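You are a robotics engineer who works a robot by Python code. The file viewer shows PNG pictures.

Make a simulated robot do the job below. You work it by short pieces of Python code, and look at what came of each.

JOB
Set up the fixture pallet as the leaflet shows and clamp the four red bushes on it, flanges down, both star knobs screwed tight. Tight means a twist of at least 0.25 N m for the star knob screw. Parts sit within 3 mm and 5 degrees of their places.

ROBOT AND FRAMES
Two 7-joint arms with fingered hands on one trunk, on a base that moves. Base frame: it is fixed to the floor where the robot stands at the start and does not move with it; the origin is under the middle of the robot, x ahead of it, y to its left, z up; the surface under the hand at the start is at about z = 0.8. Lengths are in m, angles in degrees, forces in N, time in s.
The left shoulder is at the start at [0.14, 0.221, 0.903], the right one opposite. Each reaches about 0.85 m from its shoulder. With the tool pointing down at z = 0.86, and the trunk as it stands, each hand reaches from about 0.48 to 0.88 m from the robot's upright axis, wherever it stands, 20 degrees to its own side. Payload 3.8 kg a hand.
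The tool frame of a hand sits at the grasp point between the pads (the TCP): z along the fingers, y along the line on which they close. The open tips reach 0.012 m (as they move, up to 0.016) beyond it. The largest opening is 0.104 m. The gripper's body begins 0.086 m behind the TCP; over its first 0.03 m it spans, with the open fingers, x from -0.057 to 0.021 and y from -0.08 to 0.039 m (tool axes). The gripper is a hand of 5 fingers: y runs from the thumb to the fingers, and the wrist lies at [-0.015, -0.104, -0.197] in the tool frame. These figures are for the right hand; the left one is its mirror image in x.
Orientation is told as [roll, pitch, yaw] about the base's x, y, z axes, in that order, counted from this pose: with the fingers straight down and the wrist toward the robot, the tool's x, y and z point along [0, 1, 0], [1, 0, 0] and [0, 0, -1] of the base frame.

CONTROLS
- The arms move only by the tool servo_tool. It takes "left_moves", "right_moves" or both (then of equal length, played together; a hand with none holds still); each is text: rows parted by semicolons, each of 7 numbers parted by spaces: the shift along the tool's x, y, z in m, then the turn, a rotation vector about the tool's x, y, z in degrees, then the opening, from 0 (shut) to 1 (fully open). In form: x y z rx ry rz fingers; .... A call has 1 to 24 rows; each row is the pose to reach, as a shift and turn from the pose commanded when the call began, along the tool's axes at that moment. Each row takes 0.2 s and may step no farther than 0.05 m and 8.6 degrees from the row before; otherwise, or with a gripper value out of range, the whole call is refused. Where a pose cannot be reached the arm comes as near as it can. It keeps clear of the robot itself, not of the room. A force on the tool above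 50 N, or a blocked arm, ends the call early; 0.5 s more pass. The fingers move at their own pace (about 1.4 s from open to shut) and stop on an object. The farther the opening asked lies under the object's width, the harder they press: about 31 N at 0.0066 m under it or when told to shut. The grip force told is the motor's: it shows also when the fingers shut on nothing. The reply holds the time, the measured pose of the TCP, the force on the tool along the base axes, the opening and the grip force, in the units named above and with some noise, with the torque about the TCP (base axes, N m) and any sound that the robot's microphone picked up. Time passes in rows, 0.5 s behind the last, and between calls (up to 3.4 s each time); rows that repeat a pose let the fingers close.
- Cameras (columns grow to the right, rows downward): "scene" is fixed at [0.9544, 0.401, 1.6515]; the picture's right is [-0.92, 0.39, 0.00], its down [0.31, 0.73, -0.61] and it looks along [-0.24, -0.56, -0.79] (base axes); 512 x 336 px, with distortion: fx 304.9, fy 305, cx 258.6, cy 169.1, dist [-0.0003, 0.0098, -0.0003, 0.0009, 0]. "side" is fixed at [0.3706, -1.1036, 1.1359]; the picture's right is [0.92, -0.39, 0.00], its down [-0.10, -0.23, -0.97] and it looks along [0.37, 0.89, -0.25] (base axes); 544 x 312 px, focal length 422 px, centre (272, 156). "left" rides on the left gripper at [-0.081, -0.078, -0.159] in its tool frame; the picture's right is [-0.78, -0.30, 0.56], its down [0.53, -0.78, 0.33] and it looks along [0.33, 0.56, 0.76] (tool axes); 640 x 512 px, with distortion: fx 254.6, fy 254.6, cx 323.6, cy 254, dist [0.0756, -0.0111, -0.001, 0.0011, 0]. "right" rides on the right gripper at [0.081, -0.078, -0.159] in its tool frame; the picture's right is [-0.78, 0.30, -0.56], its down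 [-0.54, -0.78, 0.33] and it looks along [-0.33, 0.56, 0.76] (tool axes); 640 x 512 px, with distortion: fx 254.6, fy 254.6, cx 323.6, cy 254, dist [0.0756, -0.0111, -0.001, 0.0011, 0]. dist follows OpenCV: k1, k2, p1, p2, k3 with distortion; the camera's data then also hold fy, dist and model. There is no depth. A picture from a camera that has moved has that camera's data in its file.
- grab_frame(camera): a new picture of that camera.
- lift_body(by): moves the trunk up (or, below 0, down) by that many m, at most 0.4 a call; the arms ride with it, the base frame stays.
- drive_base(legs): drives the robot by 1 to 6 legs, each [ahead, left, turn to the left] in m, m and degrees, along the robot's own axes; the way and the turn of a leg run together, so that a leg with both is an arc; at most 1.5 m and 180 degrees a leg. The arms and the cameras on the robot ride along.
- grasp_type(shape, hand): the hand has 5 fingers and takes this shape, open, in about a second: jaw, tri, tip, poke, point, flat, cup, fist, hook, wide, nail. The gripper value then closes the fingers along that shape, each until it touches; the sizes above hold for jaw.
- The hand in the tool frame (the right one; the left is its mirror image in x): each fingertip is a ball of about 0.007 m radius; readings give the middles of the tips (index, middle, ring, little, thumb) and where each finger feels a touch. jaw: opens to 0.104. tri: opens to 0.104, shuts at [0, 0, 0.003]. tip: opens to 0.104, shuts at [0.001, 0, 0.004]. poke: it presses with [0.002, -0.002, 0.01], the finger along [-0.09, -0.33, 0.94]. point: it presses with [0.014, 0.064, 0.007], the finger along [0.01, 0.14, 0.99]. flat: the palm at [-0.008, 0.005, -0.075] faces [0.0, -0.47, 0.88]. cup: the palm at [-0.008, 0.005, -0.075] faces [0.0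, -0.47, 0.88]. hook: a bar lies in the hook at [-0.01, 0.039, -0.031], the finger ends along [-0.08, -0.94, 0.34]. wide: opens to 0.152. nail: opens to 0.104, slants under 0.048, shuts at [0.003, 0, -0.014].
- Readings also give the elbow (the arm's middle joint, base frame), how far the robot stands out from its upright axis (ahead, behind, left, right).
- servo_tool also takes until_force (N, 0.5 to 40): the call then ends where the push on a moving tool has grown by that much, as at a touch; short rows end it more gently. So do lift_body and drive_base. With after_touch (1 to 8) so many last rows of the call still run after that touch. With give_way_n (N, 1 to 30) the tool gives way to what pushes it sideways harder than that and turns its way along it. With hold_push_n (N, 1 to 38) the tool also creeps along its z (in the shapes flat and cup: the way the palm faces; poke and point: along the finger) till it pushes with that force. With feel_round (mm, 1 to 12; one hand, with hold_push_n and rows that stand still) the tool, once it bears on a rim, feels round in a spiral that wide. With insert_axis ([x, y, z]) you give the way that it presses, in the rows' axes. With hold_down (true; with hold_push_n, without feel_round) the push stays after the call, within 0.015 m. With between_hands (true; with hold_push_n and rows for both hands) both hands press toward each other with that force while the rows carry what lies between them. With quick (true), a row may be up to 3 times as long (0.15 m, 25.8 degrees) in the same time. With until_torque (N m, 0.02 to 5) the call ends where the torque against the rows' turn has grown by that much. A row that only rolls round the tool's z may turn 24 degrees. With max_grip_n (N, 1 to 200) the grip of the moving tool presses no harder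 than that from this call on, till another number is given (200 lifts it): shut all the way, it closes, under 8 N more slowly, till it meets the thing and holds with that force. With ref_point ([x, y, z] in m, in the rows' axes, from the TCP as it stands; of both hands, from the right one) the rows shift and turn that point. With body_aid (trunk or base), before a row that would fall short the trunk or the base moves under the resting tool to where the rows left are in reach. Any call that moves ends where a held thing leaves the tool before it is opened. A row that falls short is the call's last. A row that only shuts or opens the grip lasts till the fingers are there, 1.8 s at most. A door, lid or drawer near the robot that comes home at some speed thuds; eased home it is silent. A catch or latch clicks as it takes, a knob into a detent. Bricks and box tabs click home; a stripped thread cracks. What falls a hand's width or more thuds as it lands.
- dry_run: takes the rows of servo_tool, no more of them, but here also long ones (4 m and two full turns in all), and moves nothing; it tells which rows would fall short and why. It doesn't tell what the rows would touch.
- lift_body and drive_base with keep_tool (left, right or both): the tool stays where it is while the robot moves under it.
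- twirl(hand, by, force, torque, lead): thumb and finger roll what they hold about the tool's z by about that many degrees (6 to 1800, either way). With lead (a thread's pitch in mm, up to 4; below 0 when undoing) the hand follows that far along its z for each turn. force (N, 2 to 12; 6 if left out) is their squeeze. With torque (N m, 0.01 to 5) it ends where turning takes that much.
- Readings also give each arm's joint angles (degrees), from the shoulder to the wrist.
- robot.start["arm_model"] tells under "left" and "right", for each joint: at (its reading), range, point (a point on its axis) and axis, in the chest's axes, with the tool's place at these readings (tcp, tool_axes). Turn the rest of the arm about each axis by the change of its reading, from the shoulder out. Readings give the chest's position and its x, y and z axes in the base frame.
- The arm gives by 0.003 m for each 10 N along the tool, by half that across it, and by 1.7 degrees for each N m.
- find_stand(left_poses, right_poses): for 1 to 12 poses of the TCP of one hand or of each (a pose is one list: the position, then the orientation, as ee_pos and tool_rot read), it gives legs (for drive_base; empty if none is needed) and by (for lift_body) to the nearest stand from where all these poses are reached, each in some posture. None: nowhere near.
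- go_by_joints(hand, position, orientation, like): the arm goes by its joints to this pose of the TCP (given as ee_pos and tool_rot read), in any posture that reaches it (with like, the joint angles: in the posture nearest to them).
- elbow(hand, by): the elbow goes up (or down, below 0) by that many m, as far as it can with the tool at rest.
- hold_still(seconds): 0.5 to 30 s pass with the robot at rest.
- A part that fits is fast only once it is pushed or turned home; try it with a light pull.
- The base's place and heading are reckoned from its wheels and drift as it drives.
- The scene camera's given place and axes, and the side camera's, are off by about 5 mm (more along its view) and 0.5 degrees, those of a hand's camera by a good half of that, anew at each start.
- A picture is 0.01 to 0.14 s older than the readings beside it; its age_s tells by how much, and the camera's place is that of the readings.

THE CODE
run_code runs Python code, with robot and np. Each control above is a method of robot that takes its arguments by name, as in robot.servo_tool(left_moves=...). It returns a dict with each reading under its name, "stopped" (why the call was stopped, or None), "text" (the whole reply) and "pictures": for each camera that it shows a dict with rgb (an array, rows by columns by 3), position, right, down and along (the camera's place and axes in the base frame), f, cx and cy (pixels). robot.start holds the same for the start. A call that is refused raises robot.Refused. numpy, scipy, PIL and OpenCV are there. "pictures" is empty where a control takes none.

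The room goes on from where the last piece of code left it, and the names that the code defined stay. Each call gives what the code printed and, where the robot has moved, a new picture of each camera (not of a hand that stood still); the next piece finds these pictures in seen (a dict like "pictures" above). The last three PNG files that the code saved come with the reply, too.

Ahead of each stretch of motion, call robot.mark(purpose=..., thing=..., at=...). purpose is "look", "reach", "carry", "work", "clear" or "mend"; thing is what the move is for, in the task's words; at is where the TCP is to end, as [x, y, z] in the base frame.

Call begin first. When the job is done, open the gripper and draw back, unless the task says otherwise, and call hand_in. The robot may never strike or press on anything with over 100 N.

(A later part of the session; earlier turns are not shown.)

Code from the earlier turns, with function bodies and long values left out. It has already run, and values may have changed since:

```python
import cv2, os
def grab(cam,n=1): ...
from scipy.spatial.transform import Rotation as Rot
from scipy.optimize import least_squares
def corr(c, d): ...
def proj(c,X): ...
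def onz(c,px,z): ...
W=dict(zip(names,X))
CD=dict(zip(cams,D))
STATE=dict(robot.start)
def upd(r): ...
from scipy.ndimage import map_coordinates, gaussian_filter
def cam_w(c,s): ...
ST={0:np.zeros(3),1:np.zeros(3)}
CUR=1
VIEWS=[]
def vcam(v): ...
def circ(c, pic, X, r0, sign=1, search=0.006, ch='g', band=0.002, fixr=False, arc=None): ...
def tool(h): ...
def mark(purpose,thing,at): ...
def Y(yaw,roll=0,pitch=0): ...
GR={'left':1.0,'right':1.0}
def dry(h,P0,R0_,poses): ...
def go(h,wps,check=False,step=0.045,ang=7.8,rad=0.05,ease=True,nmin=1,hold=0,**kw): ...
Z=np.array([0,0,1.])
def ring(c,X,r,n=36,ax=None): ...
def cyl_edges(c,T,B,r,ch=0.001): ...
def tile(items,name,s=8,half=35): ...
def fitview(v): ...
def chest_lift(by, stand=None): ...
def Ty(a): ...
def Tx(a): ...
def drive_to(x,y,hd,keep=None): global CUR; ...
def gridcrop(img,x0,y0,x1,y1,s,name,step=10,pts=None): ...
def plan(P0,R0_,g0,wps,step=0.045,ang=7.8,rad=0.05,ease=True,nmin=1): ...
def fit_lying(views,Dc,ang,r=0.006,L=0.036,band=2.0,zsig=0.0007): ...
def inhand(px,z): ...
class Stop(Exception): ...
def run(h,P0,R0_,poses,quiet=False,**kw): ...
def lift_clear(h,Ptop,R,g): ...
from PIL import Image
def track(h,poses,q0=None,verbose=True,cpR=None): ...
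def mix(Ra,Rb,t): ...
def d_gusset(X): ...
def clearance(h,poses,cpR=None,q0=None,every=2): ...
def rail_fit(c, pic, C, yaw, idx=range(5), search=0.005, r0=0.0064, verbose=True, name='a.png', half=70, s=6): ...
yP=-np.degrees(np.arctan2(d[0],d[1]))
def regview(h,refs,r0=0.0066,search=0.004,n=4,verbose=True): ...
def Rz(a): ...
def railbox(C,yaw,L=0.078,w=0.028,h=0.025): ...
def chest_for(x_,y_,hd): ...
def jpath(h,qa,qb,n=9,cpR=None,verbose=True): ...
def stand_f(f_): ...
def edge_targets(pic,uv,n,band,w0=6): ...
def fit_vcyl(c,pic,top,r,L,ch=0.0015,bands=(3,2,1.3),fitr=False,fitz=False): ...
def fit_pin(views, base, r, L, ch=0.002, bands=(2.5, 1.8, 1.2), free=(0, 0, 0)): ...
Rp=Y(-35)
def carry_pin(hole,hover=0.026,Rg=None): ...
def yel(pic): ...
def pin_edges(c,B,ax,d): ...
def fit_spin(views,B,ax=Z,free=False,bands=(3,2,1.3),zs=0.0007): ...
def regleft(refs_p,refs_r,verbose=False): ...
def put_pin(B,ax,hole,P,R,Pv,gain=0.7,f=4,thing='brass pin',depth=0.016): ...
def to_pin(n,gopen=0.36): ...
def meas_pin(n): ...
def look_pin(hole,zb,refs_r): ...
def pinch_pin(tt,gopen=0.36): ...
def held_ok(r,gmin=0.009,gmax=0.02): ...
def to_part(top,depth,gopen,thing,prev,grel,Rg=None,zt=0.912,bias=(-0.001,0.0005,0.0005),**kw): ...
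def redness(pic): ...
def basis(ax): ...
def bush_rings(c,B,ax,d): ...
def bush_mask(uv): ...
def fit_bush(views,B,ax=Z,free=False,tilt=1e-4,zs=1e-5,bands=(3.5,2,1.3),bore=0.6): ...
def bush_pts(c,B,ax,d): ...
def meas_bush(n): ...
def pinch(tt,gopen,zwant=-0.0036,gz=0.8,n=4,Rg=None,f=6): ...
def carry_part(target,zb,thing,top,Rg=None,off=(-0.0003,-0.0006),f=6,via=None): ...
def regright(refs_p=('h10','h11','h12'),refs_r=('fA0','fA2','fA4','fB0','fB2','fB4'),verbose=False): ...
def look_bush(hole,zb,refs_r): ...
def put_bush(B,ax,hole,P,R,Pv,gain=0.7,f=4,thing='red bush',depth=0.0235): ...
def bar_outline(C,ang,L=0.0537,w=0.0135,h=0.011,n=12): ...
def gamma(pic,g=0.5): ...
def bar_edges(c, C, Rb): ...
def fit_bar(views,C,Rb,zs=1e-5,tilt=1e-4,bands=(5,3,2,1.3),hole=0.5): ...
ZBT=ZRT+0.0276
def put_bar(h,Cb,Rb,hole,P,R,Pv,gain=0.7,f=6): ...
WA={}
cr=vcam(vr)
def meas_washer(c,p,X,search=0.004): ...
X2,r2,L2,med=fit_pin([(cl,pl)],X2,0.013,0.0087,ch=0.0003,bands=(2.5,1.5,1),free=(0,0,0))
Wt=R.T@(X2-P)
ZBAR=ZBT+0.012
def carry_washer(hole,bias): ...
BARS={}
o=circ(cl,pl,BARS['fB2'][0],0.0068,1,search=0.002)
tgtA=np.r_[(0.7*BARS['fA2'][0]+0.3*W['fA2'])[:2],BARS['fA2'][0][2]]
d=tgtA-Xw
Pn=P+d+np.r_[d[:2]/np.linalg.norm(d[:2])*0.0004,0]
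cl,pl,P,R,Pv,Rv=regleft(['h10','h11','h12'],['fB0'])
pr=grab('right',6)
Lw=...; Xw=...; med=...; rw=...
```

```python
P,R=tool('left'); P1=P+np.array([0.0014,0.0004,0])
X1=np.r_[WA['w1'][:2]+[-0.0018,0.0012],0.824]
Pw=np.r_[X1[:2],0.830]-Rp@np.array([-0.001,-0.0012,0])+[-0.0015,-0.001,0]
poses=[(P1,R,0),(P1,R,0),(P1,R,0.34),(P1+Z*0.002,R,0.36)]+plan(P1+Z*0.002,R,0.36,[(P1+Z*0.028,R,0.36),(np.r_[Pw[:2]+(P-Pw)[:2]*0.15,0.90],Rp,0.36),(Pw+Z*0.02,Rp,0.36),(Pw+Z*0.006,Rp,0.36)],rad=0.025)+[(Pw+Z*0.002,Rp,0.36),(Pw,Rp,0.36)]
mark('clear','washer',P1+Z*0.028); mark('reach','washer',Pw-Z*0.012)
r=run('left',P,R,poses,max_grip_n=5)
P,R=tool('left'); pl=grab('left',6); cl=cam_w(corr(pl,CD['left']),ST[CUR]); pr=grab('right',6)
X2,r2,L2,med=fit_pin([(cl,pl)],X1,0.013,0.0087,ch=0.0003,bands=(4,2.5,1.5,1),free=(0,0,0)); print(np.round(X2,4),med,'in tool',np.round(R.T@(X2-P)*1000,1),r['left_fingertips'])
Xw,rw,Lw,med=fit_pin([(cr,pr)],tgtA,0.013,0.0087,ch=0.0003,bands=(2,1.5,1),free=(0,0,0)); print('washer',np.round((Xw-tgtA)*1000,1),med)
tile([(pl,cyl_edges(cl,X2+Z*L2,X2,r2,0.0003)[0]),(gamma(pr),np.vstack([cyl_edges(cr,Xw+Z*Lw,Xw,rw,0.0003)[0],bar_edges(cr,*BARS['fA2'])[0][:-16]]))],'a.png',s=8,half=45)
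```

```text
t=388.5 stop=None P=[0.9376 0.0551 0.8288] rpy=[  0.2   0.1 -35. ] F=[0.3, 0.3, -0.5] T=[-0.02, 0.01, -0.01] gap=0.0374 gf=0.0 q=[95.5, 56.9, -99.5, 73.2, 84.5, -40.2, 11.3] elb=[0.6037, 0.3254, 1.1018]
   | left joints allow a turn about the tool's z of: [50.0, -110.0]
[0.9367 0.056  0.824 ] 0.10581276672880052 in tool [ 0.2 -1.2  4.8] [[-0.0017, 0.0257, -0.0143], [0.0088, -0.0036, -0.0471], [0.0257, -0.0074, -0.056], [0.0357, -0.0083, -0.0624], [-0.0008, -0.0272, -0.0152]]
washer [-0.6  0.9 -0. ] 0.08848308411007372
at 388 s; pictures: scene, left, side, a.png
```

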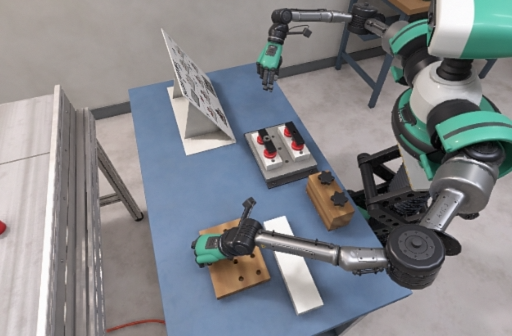

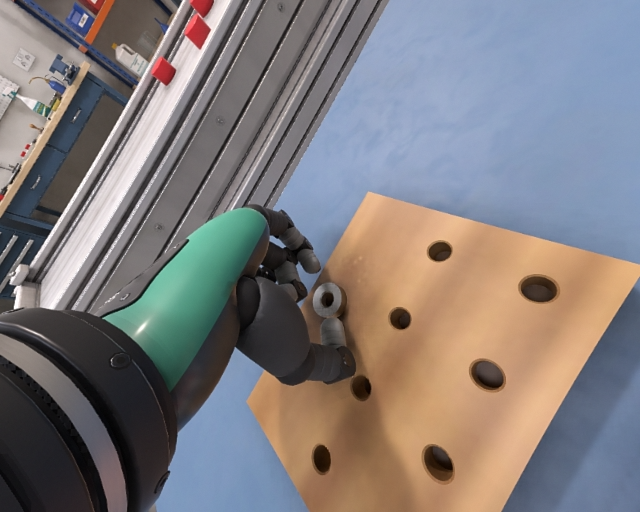

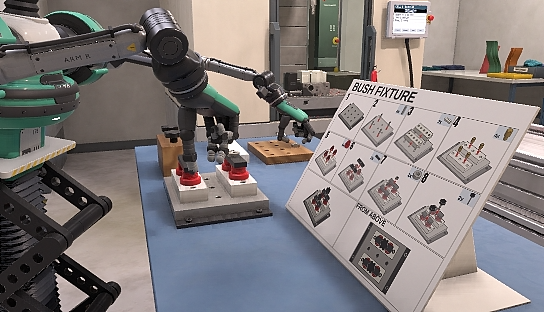

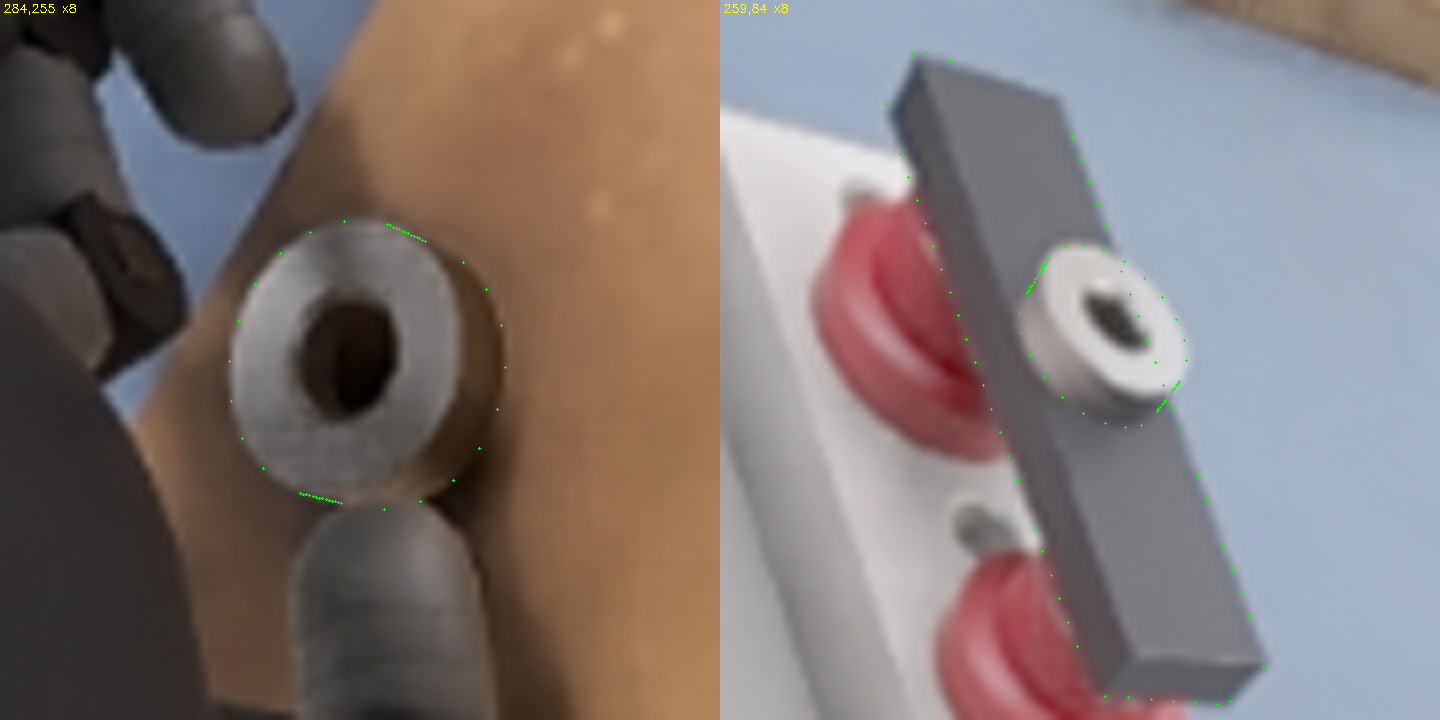

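```python
WASHA=Xw.copy()
Pw=P+R@np.array([0.0009,0,0]); mark('reach','washer',Pw-Z*0.011)
r=run('left',P,R,[(Pw-Z*z,Rp,0.36) for z in (0.003,0.006,0.009,0.012,0.015,0.017)],until_force=3)
P,R=tool('left'); pl=grab('left',4); cl=cam_w(corr(pl,CD['left']),ST[CUR])
X2,r2,L2,med=fit_pin([(cl,pl)],X2,0.013,0.0087,ch=0.0003,bands=(2.5,1.5,1),free=(0,0,0)); tw=R.T@(X2-P); print(med,'in tool',np.round(tw*1000,1))
if r['stopped'] and P[2]<0.8205 and abs(tw[0]+0.001)<0.0018:
    r=run('left',P,R,[(P,R,0.0)]*5,max_grip_n=5,hold_push_n=3); t=r.get('left_touch')
    P,R=tool('left'); pl=grab('left',4); cl=cam_w(corr(pl,CD['left']),ST[CUR])
    X2,r2,L2,med=fit_pin([(cl,pl)],X2,0.013,0.0087,ch=0.0003,bands=(2.5,1.5,1),free=(0,0,0)); Wt=R.T@(X2-P); print(med,'in tool',np.round(Wt*1000,1))
    if t and t[0] and t[4] and r['left_gripper_force']>3.5 and r['left_finger_gap']>0.016:
        r=carry_washer(BARS['fB2'][0],np.array([0.0,-0.0005]))
        cl,pl,P,R,Pv,Rv=regleft(['h10','h11','h12'],['fA0','fB0','fB4'],verbose=True); pr=grab('right',6)
        Xw,rw,Lw,med=fit_pin([(cl,pl),(cr,pr)],Pv+Rv@Wt,0.013,0.0087,ch=0.0003,bands=(2,1.5,1),free=(1,0,0)); print('washer',np.round((Xw-BARS['fB2'][0])*1000,1),med,'tool',np.round(Rv.T@(Xw-Pv)*1000,1))
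        tile([(gamma(p),np.vstack([bar_edges(c,*BARS['fB2'])[0],cyl_edges(c,Xw+Z*Lw,Xw,rw,0.0003)[0]])) for c,p in [(cl,pl),(cr,pr)]],'a.png',s=6,half=60)
```

```text
t=390.3 stop=stopped in row 6 (left hand): the force on the tool changed by as much as was asked; the commanded pose now lies on the row's line, as far along as the tool got P=[0.937  0.0566 0.8174] rpy=[  0.1  -0.  -34.9] F=[-0.2, -0.2, 1.5] T=[-0.02, -0.07, 0.01] gap=0.0371 gf=0.0 q=[93.9, 56.6, -99.2, 72.5, 84.2, -38.9, 11.0] elb=[0.6027, 0.3237, 1.0969]
   | left_touch: [[-0.0051, 0.0218, -0.0058], -, -, -, -]
   | left joints allow a turn about the tool's z of: [50.0, -110.0]
   | stopped in row 6 (left hand): the force on the tool changed by as much as was asked; the commanded pose now lies on the row's line, as far along as the tool got
0.10886284237294093 in tool [-0.9 -0.6 -6.6]
t=392.8 stop=None P=[0.9372 0.0578 0.8176] rpy=[  0.2  -0.1 -34.9] F=[0.6, 0.7, 2.9] T=[-0.04, 0.0, -0.04] gap=0.021 gf=5.2 q=[93.8, 56.6, -99.2, 72.4, 84.3, -38.8, 10.8] elb=[0.6047, 0.3201, 1.0974]
   | left_mean force: [-0.64, 0.21, 3.56]
   | left_touch: [[-0.0021, 0.0116, -0.0098], -, -, -, [-0.0005, -0.0144, -0.0124]]
   | right_mean force: [0.07, 0.03, 0.13]
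   | left joints allow a turn about the tool's z of: [50.0, -110.0]
0.09154309846127132 in tool [-0.7 -1.3 -6.4]
t=394.1 stop=None P=[0.9386 0.0568 0.8358] rpy=[  0.2   0.  -34.9] F=[-0.2, -0.2, -0.8] T=[0.0, -0.02, -0.02] gap=0.0214 gf=3.3 q=[95.4, 57.6, -98.2, 74.0, 84.1, -41.4, 11.2] elb=[0.5999, 0.3278, 1.1018]
   | left_touch: [[-0.0024, 0.0125, -0.0128], -, -, -, [0.0013, -0.0142, -0.0134]]
   | left joints allow a turn about the tool's z of: [50.0, -110.0]
[[-0.0024, 0.0125, -0.0128], None, None, None, [0.0013, -0.0142, -0.0134]]
obs [] max res px 0 dP [ 0. -0.  0.] dR [-0. -0. -0.]
washer [396.2 288.1 -56.1] 0.14794059579084345 tool [ 1.1 -0.3 -3.5]
Traceback (most recent call last):
  File "code181", line 15, in <module>
    tile([(gamma(p),np.vstack([bar_edges(c,*BARS['fB2'])[0],cyl_edges(c,Xw+Z*Lw,Xw,rw,0.0003)[0]])) for c,p in [(cl,pl),(cr,pr)]],'a.png',s=6,half=60)
    ~~~~^^^^^^^^^^^^^^^^^^^^^^^^^^^^^^^^^^^^^^^^^^^^^^^^^^^^^^^^^^^^^^^^^^^^^^^^^^^^^^^^^^^^^^^^^^^^^^^^^^^^^^^^^^^^^^^^^^^^^^^^^^^^^^^^^^^^^^^^^^^^^^
  File "code35", line 36, in tile
    c=cv2.resize(im[y0+200:y0+200+2*half,x0+200:x0+200+2*half],None,fx=s,fy=s,interpolation=cv2.INTER_CUBIC).copy()
      ~~~~~~~~~~^^^^^^^^^^^^^^^^^^^^^^^^^^^^^^^^^^^^^^^^^^^^^^^^^^^^^^^^^^^^^^^^^^^^^^^^^^^^^^^^^^^^^^^^^^^^
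cv2.error: OpenCV(4.12.0) /io/opencv/modules/imgproc/src/resize.cpp:4208: error: (-215:Assertion failed) !ssize.empty() in function 'resize'
at 394 s; pictures: scene, left, side
```

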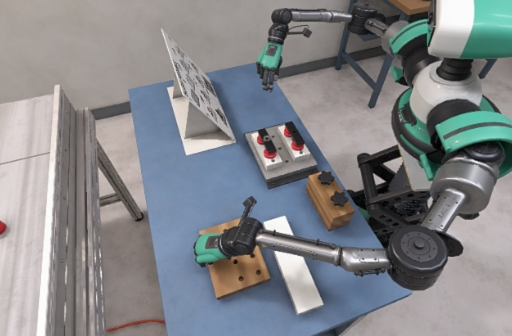

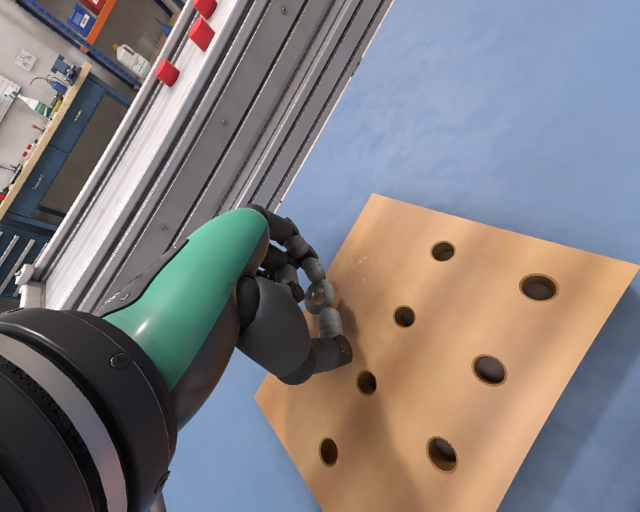

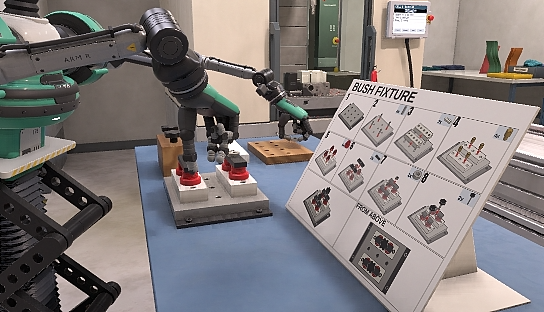

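```python
P,R=tool('left'); pl=grab('left',6); cl=cam_w(corr(pl,CD['left']),ST[CUR]); X_=P+R@Wt
tile([(gamma(pl,0.7),np.vstack([cyl_edges(cl,X_+Z*0.0087,X_,0.013,0.0003)[0],ring(cl,X_+Z*0.0087,0.0064)[::2]]))],'a.png',s=10,half=40)
psd=grab('side',6); tile([(gamma(psd,0.7),proj(vcam(VIEWS[1]),X_))],'b.png',s=16,half=20)
```

```text
at 394 s; pictures: a.png, b.png
```

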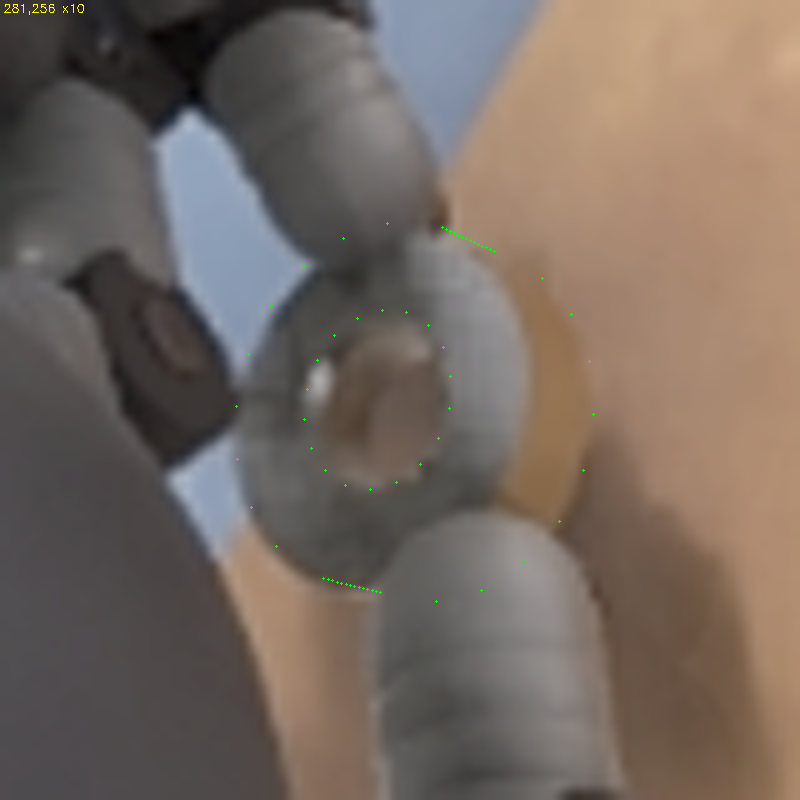

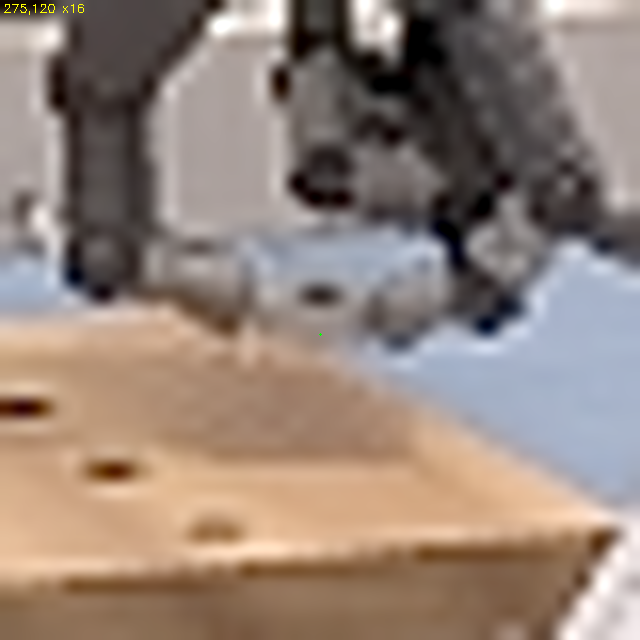

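```python
hole=BARS['fB2'][0]; Ph=np.r_[hole[:2]+[-0.001,-0.0005],ZBAR+0.0075]-Rp@Wt; mark('carry','washer',Ph)
r=go('left',[(np.r_[P[:2]+(Ph-P)[:2]*0.05,0.895],R,0),(np.r_[Ph[:2]+(P-Ph)[:2]*0.45,0.92],Rp,0),(np.r_[Ph[:2]+(P-Ph)[:2]*0.03,0.914],Rp,0),(Ph,Rp,0)],rad=0.03,step=0.035,max_grip_n=5)
cl,pl,P,R,Pv,Rv=regleft(['h10','h11','h12'],['fA0','fB0','fB4'],verbose=True); pr=grab('right',6)
Cb,Rb,med=fit_bar([(cl,pl),(cr,pr)],BARS['fB2'][0],BARS['fB2'][1],zs=0.001,tilt=0.01,bands=(2,1.3),hole=0.0); print('bar now',np.round((Cb-BARS['fB2'][0])*1000,1))
Xw,rw,Lw,med=fit_pin([(cl,pl),(cr,pr)],Pv+Rv@Wt,0.013,0.0087,ch=0.0003,bands=(2,1.5,1),free=(1,0,0)); print('washer',np.round((Xw-BARS['fB2'][0])*1000,1),med,'tool',np.round(Rv.T@(Xw-Pv)*1000,1))
tile([(gamma(p),np.vstack([bar_edges(c,*BARS['fB2'])[0],cyl_edges(c,Xw+Z*Lw,Xw,rw,0.0003)[0]])) for c,p in [(cl,pl),(cr,pr)]],'a.png',s=6,half=60)
```

```text
t=397.9 stop=None P=[ 0.541  -0.2293  0.8972] rpy=[ -0.3   0.1 -35.3] F=[-0.3, -0.3, -0.1] T=[0.0, -0.02, 0.05] gap=0.0201 gf=3.0 q=[104.0, 18.8, -97.4, 117.5, 53.5, -83.5, 93.9] elb=[0.6225, 0.1317, 1.1337]
   | left_touch: [[-0.0013, 0.0119, -0.0123], -, -, -, [-0.0016, -0.0142, -0.0123]]
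   | left joints allow a turn about the tool's z of: [230.0, -100.0]
left h10 [-3.6  -3.93] r 6.27 med 0.19 ok 0.85 False
left h11 [-5.97 -4.86] r 6.24 med 0.18 ok 0.62 False
left h12 [-0.83 -2.44] r 4.75 med 0.15 ok 0.77 False
left fA0 [-1.49  0.5 ] r 6.12 med 0.10 ok 0.83 True
left fB0 [-0.93 -0.14] r 6.28 med 0.14 ok 0.85 True
left fB4 [-2.47  0.67] r 4.62 med 0.13 ok 0.56 False
obs ['fA0', 'fB0'] max res px 0.35 dP [0.6 0.1 0.5] dR [-0.   -0.06 -0.02]
bar now [-0.1 -0.1 -0. ]
washer [-2.8  1.7  8.2] 0.11015689880890393 tool [-0.4 -1.7 -5.9]
at 398 s; pictures: scene, left, side, a.png
```

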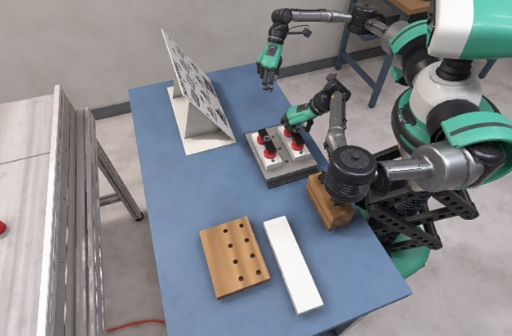

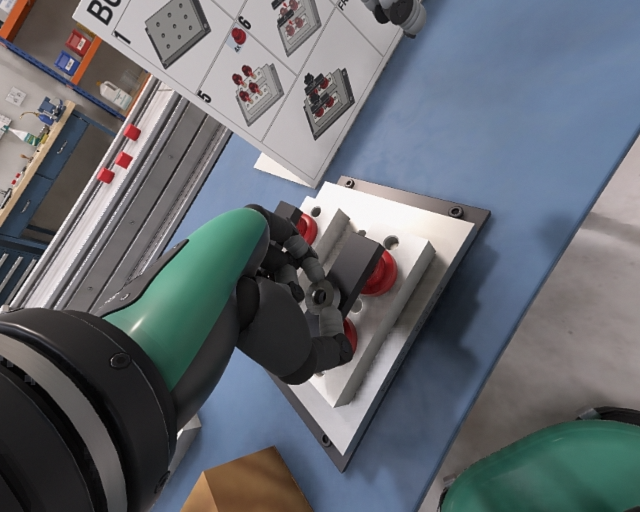

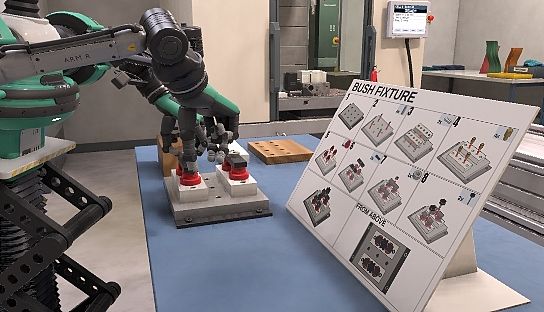

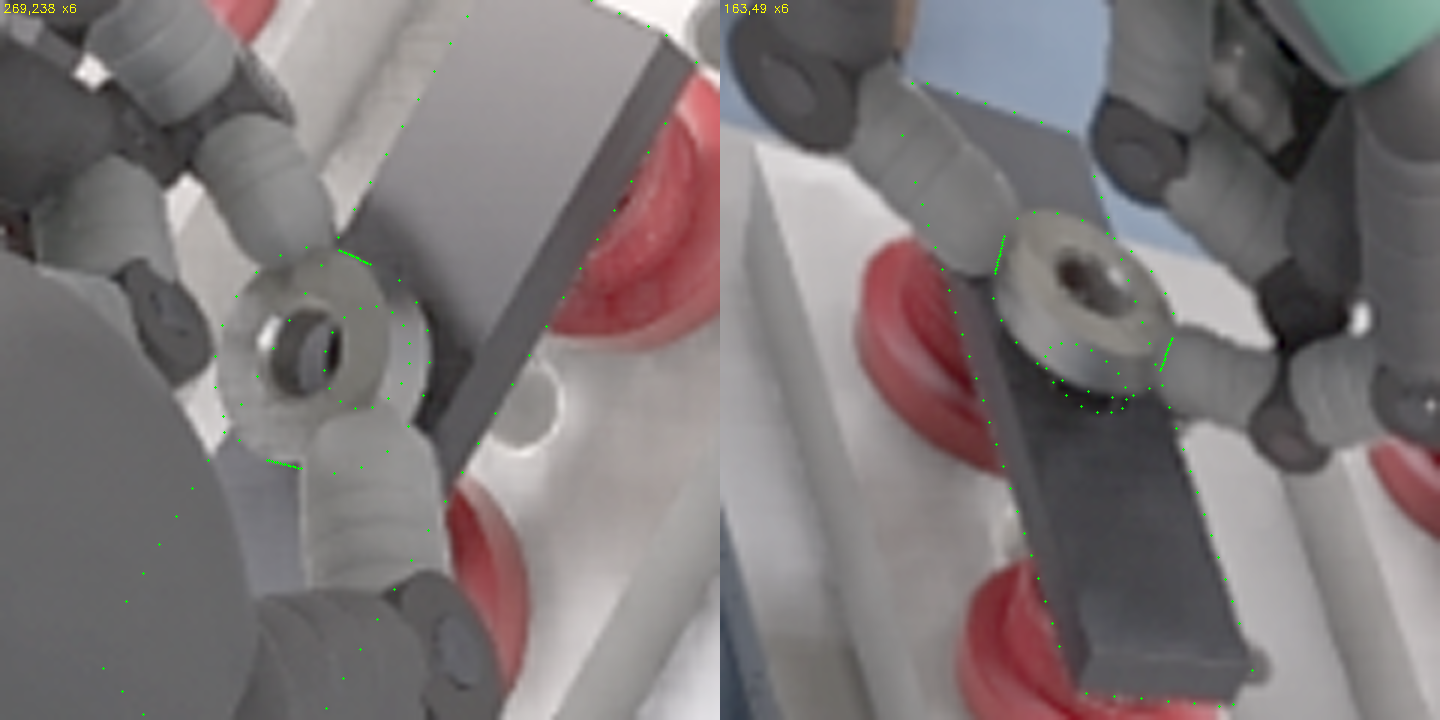

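```python
tgtB=np.r_[(0.7*BARS['fB2'][0]+0.3*W['fB2'])[:2],BARS['fB2'][0][2]]
d=tgtB-Xw; Pn=P+d
mark('carry','washer',Pn)
r=run('left',P,R,[(Pn+Z*z,R,0) for z in (0.0065,0.004,0.0015,0,-0.0015,-0.003)],until_force=2.5)
cl,pl,P,R,Pv,Rv=regleft([],['fA0','fB0']); pr=grab('right',6)
Xw,rw,Lw,med=fit_pin([(cl,pl),(cr,pr)],Pv+Rv@np.array([-0.0005,-0.0015,-0.0063]),0.013,0.0087,ch=0.0003,bands=(2,1.5,1),free=(1,0,0)); print('washer',np.round((Xw-tgtB)*1000,1),med,'tool',np.round(Rv.T@(Xw-Pv)*1000,1))
tile([(gamma(p),np.vstack([bar_edges(c,*BARS['fB2'])[0][:-16],cyl_edges(c,Xw+Z*Lw,Xw,rw,0.0003)[0]])) for c,p in [(cl,pl),(cr,pr)]],'a.png',s=8,half=45)
```

```text
t=399.9 stop=stopped in row 6 (left hand): the force on the tool changed by as much as was asked; the commanded pose now lies on the row's line, as far along as the tool got P=[ 0.5431 -0.2308  0.8892] rpy=[ -0.3   0.1 -35.3] F=[0.1, 0.2, -1.1] T=[0.02, 0.0, -0.01] gap=0.0202 gf=2.5 q=[103.0, 18.6, -98.2, 116.8, 52.2, -82.8, 93.8] elb=[0.6266, 0.1322, 1.132]
   | left_touch: [[-0.0009, 0.0121, -0.0117], -, -, -, [-0.0009, -0.0143, -0.0129]]
   | left joints allow a turn about the tool's z of: [230.0, -100.0]
   | stopped in row 6 (left hand): the force on the tool changed by as much as was asked; the commanded pose now lies on the row's line, as far along as the tool got
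obs [] max res px 0 dP [ 0. -0. -0.] dR [-0.  0. -0.]
washer [-0.6  0.3 -0.5] 0.13486614119988696 tool [-0.1 -1.1 -5.8]
at 400 s; pictures: scene, left, side, a.png
```

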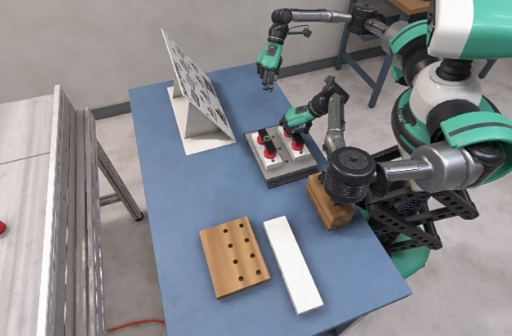

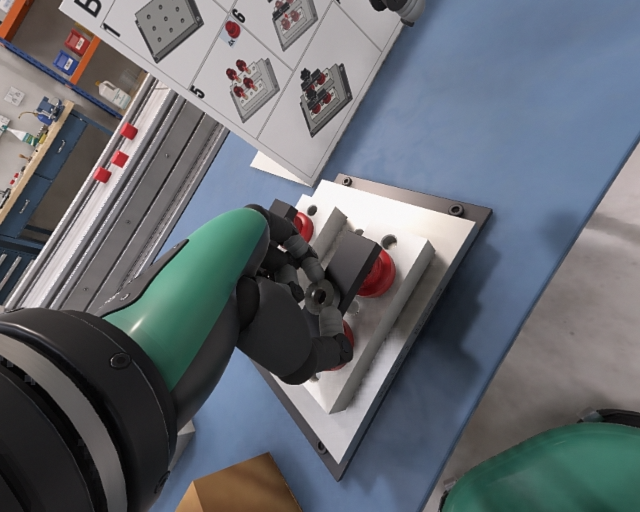

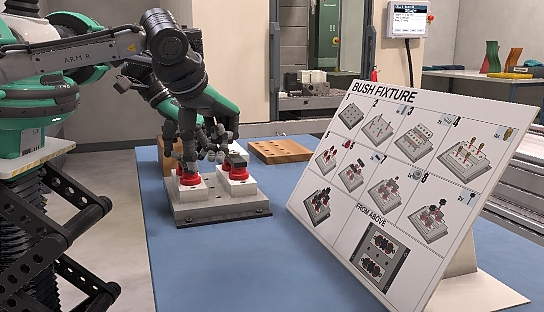

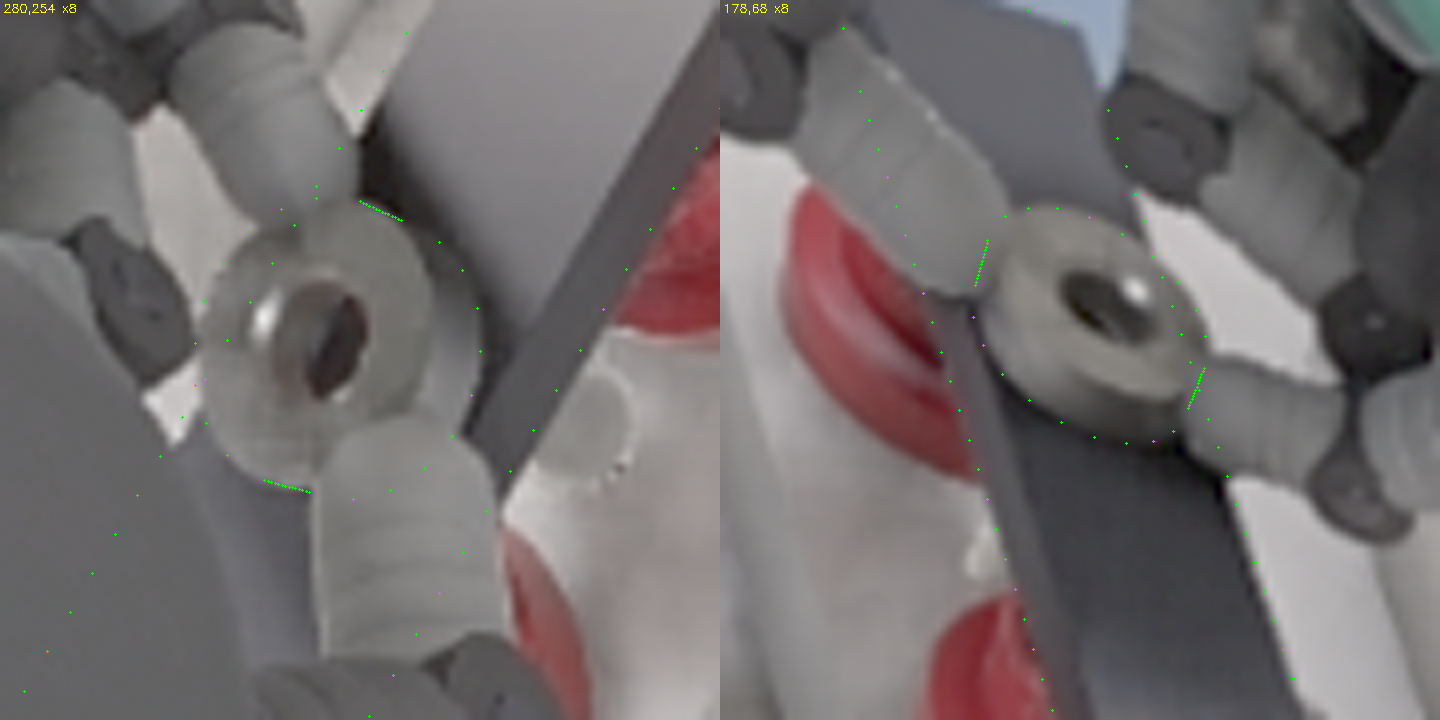

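```python
WASHB=Xw.copy()
psc=grab('scene',10); c0=vcam(VIEWS[0]); psd=grab('side',10)
tile([(gamma(psc,0.6),proj(c0,(W['k0']+W['k1'])/2)),(gamma(psd,0.6),proj(vcam(VIEWS[1]),W['k0']))],'a.png',s=14,half=26)
print(W['k0'],W['k1'])
q=np.array(STATE['left_joint angles'])
for k in ['k0','k1']:
    for yaw in (-100,-120,-140,-160):
        o_=track('left',[(W[k]+Z*z,Y(yaw),0) for z in (-0.002,0.1)],q0=[100,60,-95,120,110,-60,-50],verbose=False); print(k,yaw,[(np.round(a[0]).astype(int).tolist(),round(a[1],4)) for a in o_])
```

```text
[ 0.5521 -0.0094  0.916 ] [0.5584 0.0691 0.9123]
k0 -100 [([102, 80, -94, 140, 99, -53, -18], np.float64(0.0)), ([113, 78, -84, 137, 115, -65, -14], np.float64(0.0))]
k0 -120 [([102, 75, -93, 133, 114, -59, -43], np.float64(0.0)), ([112, 73, -85, 130, 126, -71, -37], np.float64(0.0))]
k0 -140 [([100, 68, -92, 126, 122, -69, -63], np.float64(0.0)), ([110, 66, -84, 123, 132, -79, -56], np.float64(0.0))]
k0 -160 [([99, 60, -91, 119, 125, -80, -79], np.float64(0.0)), ([109, 59, -84, 117, 136, -89, -72], np.float64(0.0))]
k1 -100 [([101, 99, -94, 142, 110, -58, -37], np.float64(0.0041)), ([112, 96, -82, 140, 123, -71, -29], np.float64(0.0))]
k1 -120 [([101, 92, -94, 136, 119, -66, -57], np.float64(0.0)), ([112, 89, -83, 133, 130, -78, -48], np.float64(0.0))]
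k1 -140 [([101, 84, -93, 130, 124, -76, -73], np.float64(0.0)), ([111, 82, -84, 127, 135, -87, -65], np.float64(0.0))]
k1 -160 [([100, 76, -92, 125, 126, -85, -87], np.float64(0.0)), ([110, 74, -85, 123, 138, -96, -79], np.float64(0.0))]
at 400 s; pictures: a.png
```

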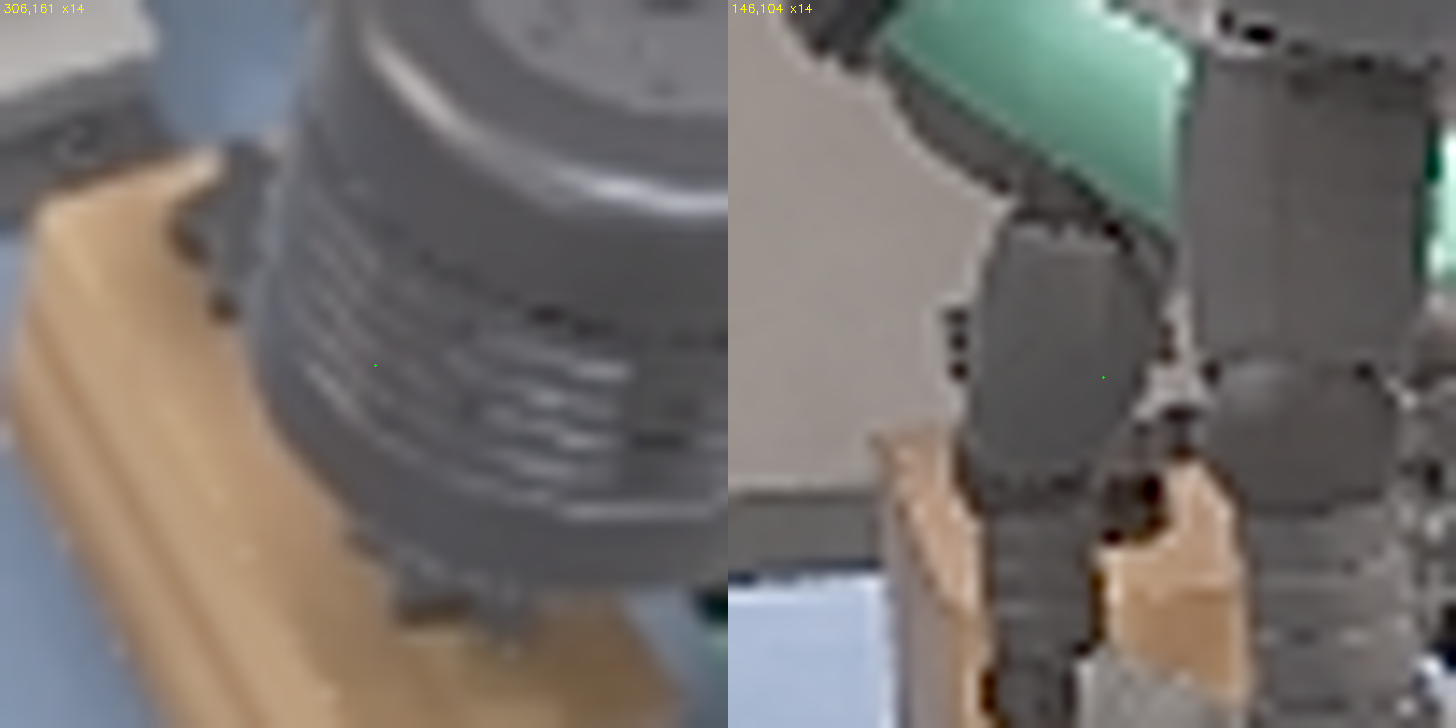

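```python
its=[]
for i,v in enumerate(VIEWS):
    c=vcam(v); uv=proj(c,W['k0'])[0]; H_,W_=v['pic']['rgb'].shape[:2]
    d_=(W['k0']-c['position'])@c['along']
    print(i,v['cam'],v['stand'],np.round(uv),round(d_,2),'k0' in v['obs'])
def topview(c,pic,C,half=0.04,res=0.0002):
    g=np.arange(-half,half,res); X,Y_=np.meshgrid(g,g[::-1]); Pts=np.stack([C[0]+X,C[1]+Y_,C[2]+0*X],-1).reshape(-1,3); uv=proj(c,Pts).reshape(len(g),len(g),2).astype(np.float32)
    return cv2.remap(gamma(pic,0.6)['rgb'],uv[...,0],uv[...,1],cv2.INTER_CUBIC)
Image.fromarray(np.hstack([topview(vcam(VIEWS[0]),VIEWS[0]['pic'],np.r_[W[k][:2],0.914]) for k in ['k0','k1']])).save('a.png')
```

```text
0 scene 0 [326. 176.] 0.92 True
1 side 0 [172. 130.] 1.1 True
2 left 0 [507. 245.] 0.27 True
3 right 0 [ 32. 141.] 0.25 True
4 left 1 [538. 574.] 0.2 False
5 right 1 [4182.  302.] 0.09 False
6 left 1 [615350. 401198.] -0.02 False
7 left 1 [1318.  863.] -0.04 False
8 left 1 [422. 710.] 0.07 False
9 right 1 [418. 316.] 0.13 False
10 left 1 [44649. 14296.] -0.03 False
11 left 1 [315. 292.] 0.09 False
12 left 1 [ 517. -297.] 0.08 False
13 left 1 [ 455. -151.] 0.08 False
14 left 1 [227. 889.] 0.08 False
15 left 1 [ 15. 744.] 0.15 False
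16 left 2 [312. 576.] -0.17 False
17 right 2 [339. 259.] 0.14 False
18 right 4 [ 119. -162.] 0.25 False
19 right 4 [163. -93.] 0.29 False
at 400 s; pictures: a.png
```

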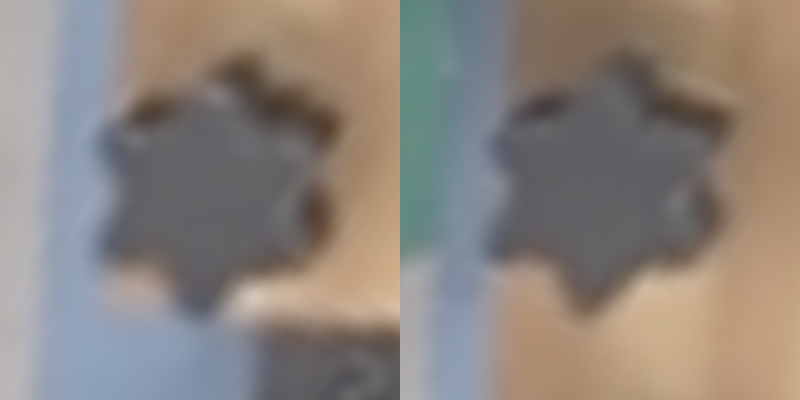

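```python
Rk=Y(-123.6); Phk=np.array([0.551,-0.0095,0.945])-Rk@np.array([-0.0005,-0.0012,0])
P,R=tool('left')
wps=[(P+Z*0.03,R,0.36),(np.array([0.565,-0.16,0.945]),Y(-85),0.45),(Phk+np.array([0.003,-0.04,0.01]),Rk,0.5),(Phk,Rk,0.5)]
poses=[(P,R,0.34),(P+Z*0.002,R,0.36)]+plan(P+Z*0.002,R,0.36,wps,rad=0.025)
txt=dry('left',P,R,poses); print(len(poses),txt[:200]); o_=clearance('left',poses,every=3)
if 'every row' in txt:
    mark('clear','washer',P+Z*0.03); mark('reach','star knob',Phk-Z*0.032)
    r=run('left',P,R,poses)
    if tool('left')[0][2]>0.94:
        r=upd(robot.grasp_type(shape='tip',hand='left')); GR['left']=1.0
    pr=grab('right',6)
    for nm,tg in [('A',tgtA),('B',tgtB)]:
        Xw,rw,Lw,med=fit_pin([(cr,pr)],tg,0.013,0.0087,ch=0.0003,bands=(2,1.5,1),free=(0,0,0)); print('washer',nm,np.round((Xw-tg)*1000,1),med)
    tile([(gamma(pr),proj(cr,(tgtA+tgtB)/2))],'a.png',s=6,half=85)
```

```text
18 every row is in reach
left fingertips at the last pose, as now bent (base frame): [[0.539, -0.02, 0.958], [0.561, -0.009, 0.999], [0.575, -0.016, 1.006], [0.586, -0.022, 1.012], [0.56, 0.011, 0.959]]
0 [ 0.543 -0.231  0.889] [103  18 -98 117  52 -83  94] e 0.000 leaf hand 0.228 arm 0.407 gus 0.322 zmin 0.959 wr [ 0.47 -0.16  1.09] el [0.62 0.13 1.13]
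3 [ 0.547 -0.218  0.923] [106  24 -95 120  57 -80  85] e 0.000 leaf hand 0.245 arm 0.423 gus 0.326 zmin 0.992 wr [ 0.48 -0.14  1.12] el [0.63 0.16 1.15]
6 [ 0.556 -0.188  0.935] [106  38 -93 125  64 -65  57] e 0.000 leaf hand 0.247 arm 0.424 gus 0.322 zmin 1.005 wr [ 0.53 -0.09  1.13] el [0.63 0.23 1.14]
9 [ 0.563 -0.153  0.945] [105  48 -90 125  83 -55  20] e 0.000 leaf hand 0.259 arm 0.424 gus 0.332 zmin 1.015 wr [ 0.57 -0.05  1.14] el [0.62 0.28 1.14]
12 [ 0.558 -0.089  0.951] [101  59 -85 127 105 -59 -19] e 0.000 leaf hand 0.305 arm 0.447 gus 0.382 zmin 1.021 wr [0.61 0.   1.15] el [0.6  0.33 1.12]
15 [ 0.552 -0.028  0.949] [ 98  70 -82 130 117 -66 -42] e 0.000 leaf hand 0.355 arm 0.478 gus 0.436 zmin 1.019 wr [0.62 0.05 1.15] el [0.57 0.38 1.12]
17 [ 0.551 -0.011  0.945] [ 97  73 -82 131 117 -66 -44] e 0.000 leaf hand 0.367 arm 0.492 gus 0.450 zmin 1.015 wr [0.62 0.07 1.14] el [0.56 0.39 1.12]
t=404.6 stop=None P=[ 0.5518 -0.0112  0.9447] rpy=[   0.3   -0.4 -123.2] F=[0.3, 0.9, 0.3] T=[-0.04, 0.04, 0.03] gap=0.0508 gf=0.1 q=[97.2, 73.9, -83.0, 131.8, 117.2, -65.3, -44.1] elb=[0.5556, 0.3956, 1.1202]
   | left joints allow a turn about the tool's z of: [160.0, -30.0]
washer A [-0.6  0.9 -0. ] 0.08906563782243754
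washer B [ 0.  0. -0.] 0.17629006811046471
at 407 s; pictures: scene, left, side, a.png
```

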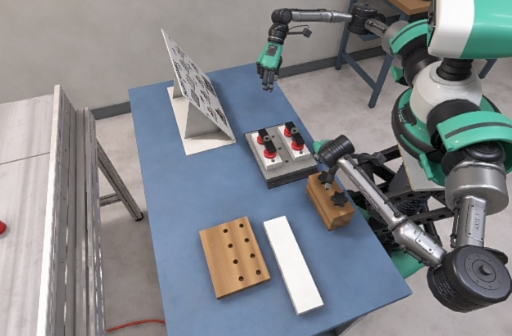

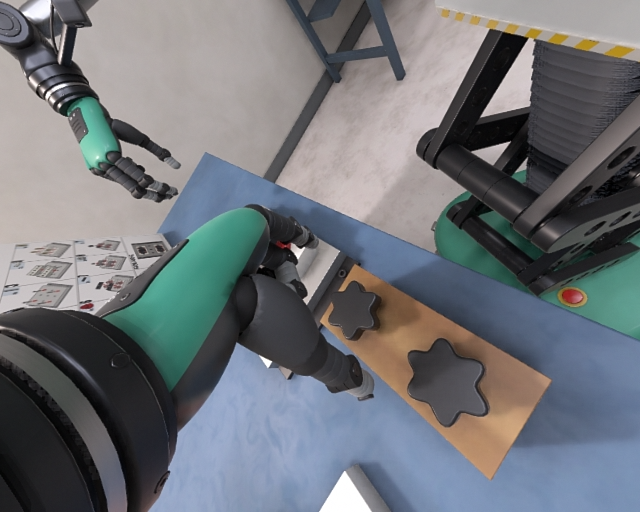

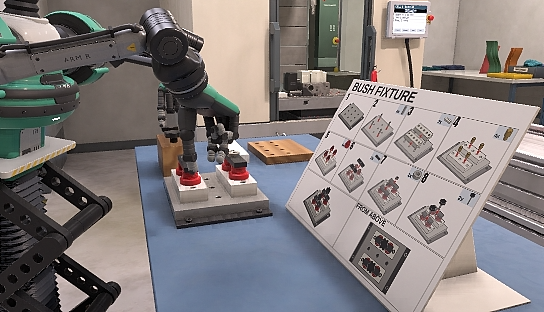

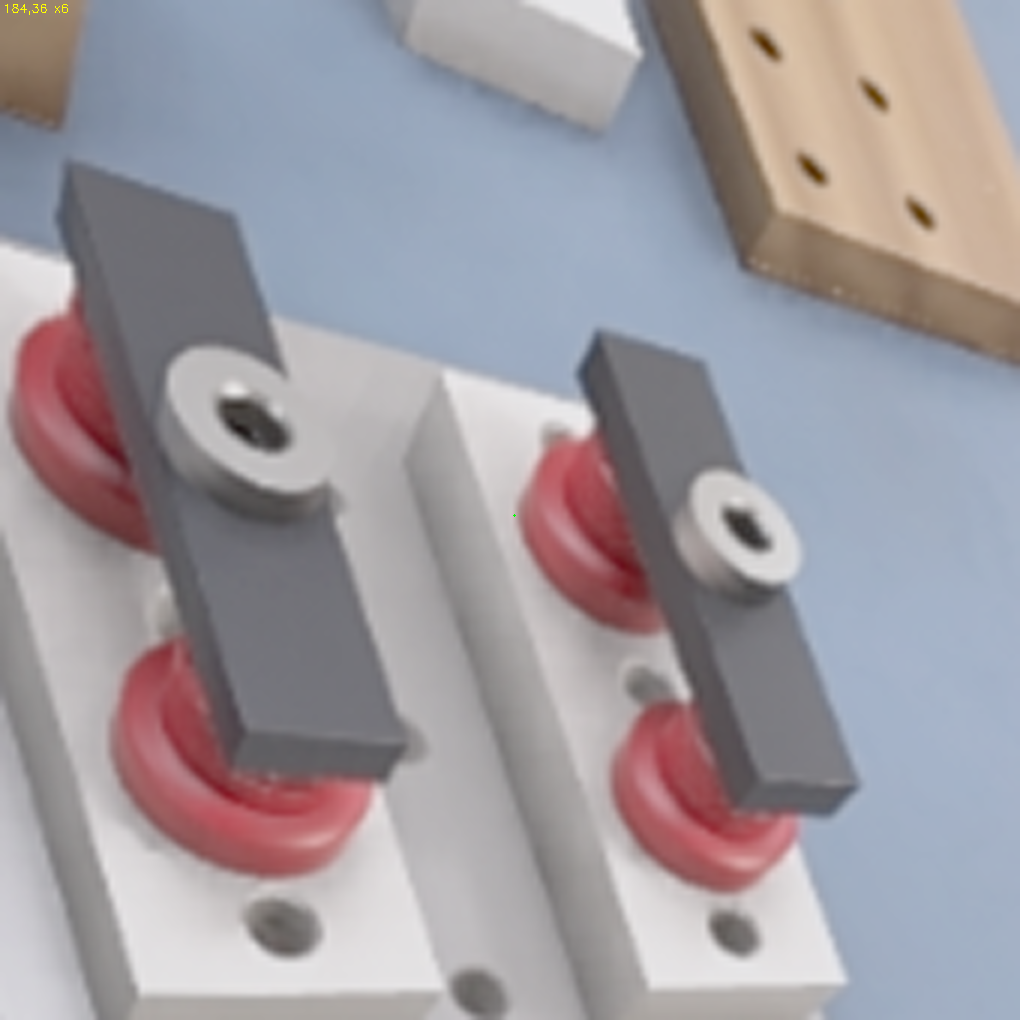

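```python
TK=np.linspace(0,2*np.pi,72,endpoint=False)
def star_rings(c,C,Rs,d):
    a,b,c2_,th=d; r_=a+b*np.cos(6*TK)+c2_*np.cos(12*TK); U=np.c_[r_*np.cos(TK),r_*np.sin(TK),0*TK]; uv=[];nn=[]
    for z in (-0.001,-th+0.001,-th/2):
        p_=proj(c,C+(U+[0,0,z])@Rs.T); t=np.roll(p_,-1,0)-np.roll(p_,1,0); n=np.c_[t[:,1],-t[:,0]]; n/=np.linalg.norm(n,axis=1,keepdims=True)
        n*=np.sign((n*(p_-p_.mean(0))).sum()); uv.append(p_); nn.append(n)
    return np.array(uv),np.array(nn)
def star_mask(uv):
    m=np.zeros(uv.shape[:2],bool); pol=[u.astype(np.float32) for u in uv]
    for k in (0,1): m[k]=[all(cv2.pointPolygonTest(pol[j],(float(p[0]),float(p[1])),True)<0.0 for j in range(3) if j!=k) for p in uv[k]]
    return m
KD=np.array([0.0205,0.0035,0.0003,0.010])
def fit_star(views,C,Rs,free=False,zs=1e-5,tilt=1e-4,bands=(5,3,2,1.3)):
    x=np.r_[np.zeros(6),KD]; x0=x.copy(); mk=lambda y:(C+y[:3],Rot.from_rotvec(y[3:6]).as_matrix()@Rs,y[6:])
    for band in bands:
        tg=[]
        for c,pic in views:
            uv,n=star_rings(c,*mk(x)); m=star_mask(uv); o=np.arange(-band,band+.01,0.1); Q=uv[:,:,None]+n[:,:,None]*o[None,None,:,None]
            I=np.sqrt(np.clip(np.stack([map_coordinates(pic['f32'][...,k],[Q[...,1],Q[...,0]],order=3,prefilter=False,mode='nearest') for k in range(3)],-1),1,None))*16
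            G=np.gradient(I,axis=2)*10; g=np.linalg.norm(G,axis=3)*(G.sum(3)>0); k=g.argmax(2); w=g.max(2); ok=(k>0)&(k<len(o)-1)&(w>10)&m
            tg.append((uv+n*o[k][...,None],n,np.clip(w/40,0,1)*ok))
        def f_(y): return np.concatenate([(w*((star_rings(c,*mk(y))[0]-q)*n).sum(2))[w>0] for (c,_),(q,n,w) in zip(views,tg)]+[(y-x0)/np.r_[0.006,0.006,zs,tilt,tilt,0.2,[0.003 if free else 1e-5]*4]*0.4])
        s=least_squares(f_,x,loss='soft_l1',f_scale=0.25,x_scale=[1e-3]*3+[0.02]*3+[1e-3]*4); x=s.x
    return mk(x)+(np.median(abs(s.fun[:-10])),)
def star_pts(c,C,Rs,d): uv,n=star_rings(c,C,Rs,d); return uv[star_mask(uv)]
def yawof(Rs): return np.degrees(np.arctan2(Rs[1,0],Rs[0,0]))
P,R=tool('left'); pl=grab('left',6); cl=cam_w(corr(pl,CD['left']),ST[CUR]); tl=[]; KN={}
for k,uv0 in [('k0',(352,309)),('k1',(446,382))]:
    C0=np.ravel(onz(cl,np.array(uv0,float),0.914)); C,Rs,d,med=fit_star([(cl,pl)],C0,Rz(26.4),free=True); KN[k]=(C,Rs,d); print(k,np.round(C,4),round(yawof(Rs),1),np.round(d*1000,1),med); tl.append((gamma(pl,0.7),star_pts(cl,C,Rs,d)))
tile(tl,'a.png',s=6,half=55)
tl=[]
for k in ['k0','k1']:
    KD=KN['k1'][2]
    vs=[(cl,pl),(vcam(VIEWS[2]),VIEWS[2]['pic']),(vcam(VIEWS[3]),VIEWS[3]['pic'])]; vs=[v for v in vs if 5<proj(v[0],KN[k][0])[0,0]<635]
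    C,Rs,d,med=fit_star(vs,KN[k][0],KN[k][1],free=True,zs=0.005); print(k,len(vs),np.round(C,4),round(yawof(Rs),1),np.round(d*1000,1),med); tl+= [(gamma(p,0.7),star_pts(c,C,Rs,d)) for c,p in vs[1:]]
tile(tl,'b.png',s=5,half=36)
```

```text
k0 [ 0.5535 -0.0089  0.914 ] 26.5 [21.3  3.4  0.1 12.9] 0.09009746682299108
k1 [0.5579 0.0715 0.914 ] 26.7 [21.3  3.5  0.1  3.1] 0.09803000334360404
k0 3 [ 0.5536 -0.0091  0.9141] 26.4 [21.3  3.4  0.1 12.7] 0.21754849661002468
k1 2 [0.5586 0.0708 0.911 ] 26.7 [21.5  3.5  0.1  7.2] 0.24651107571447947
at 410 s; pictures: a.png, b.png
```

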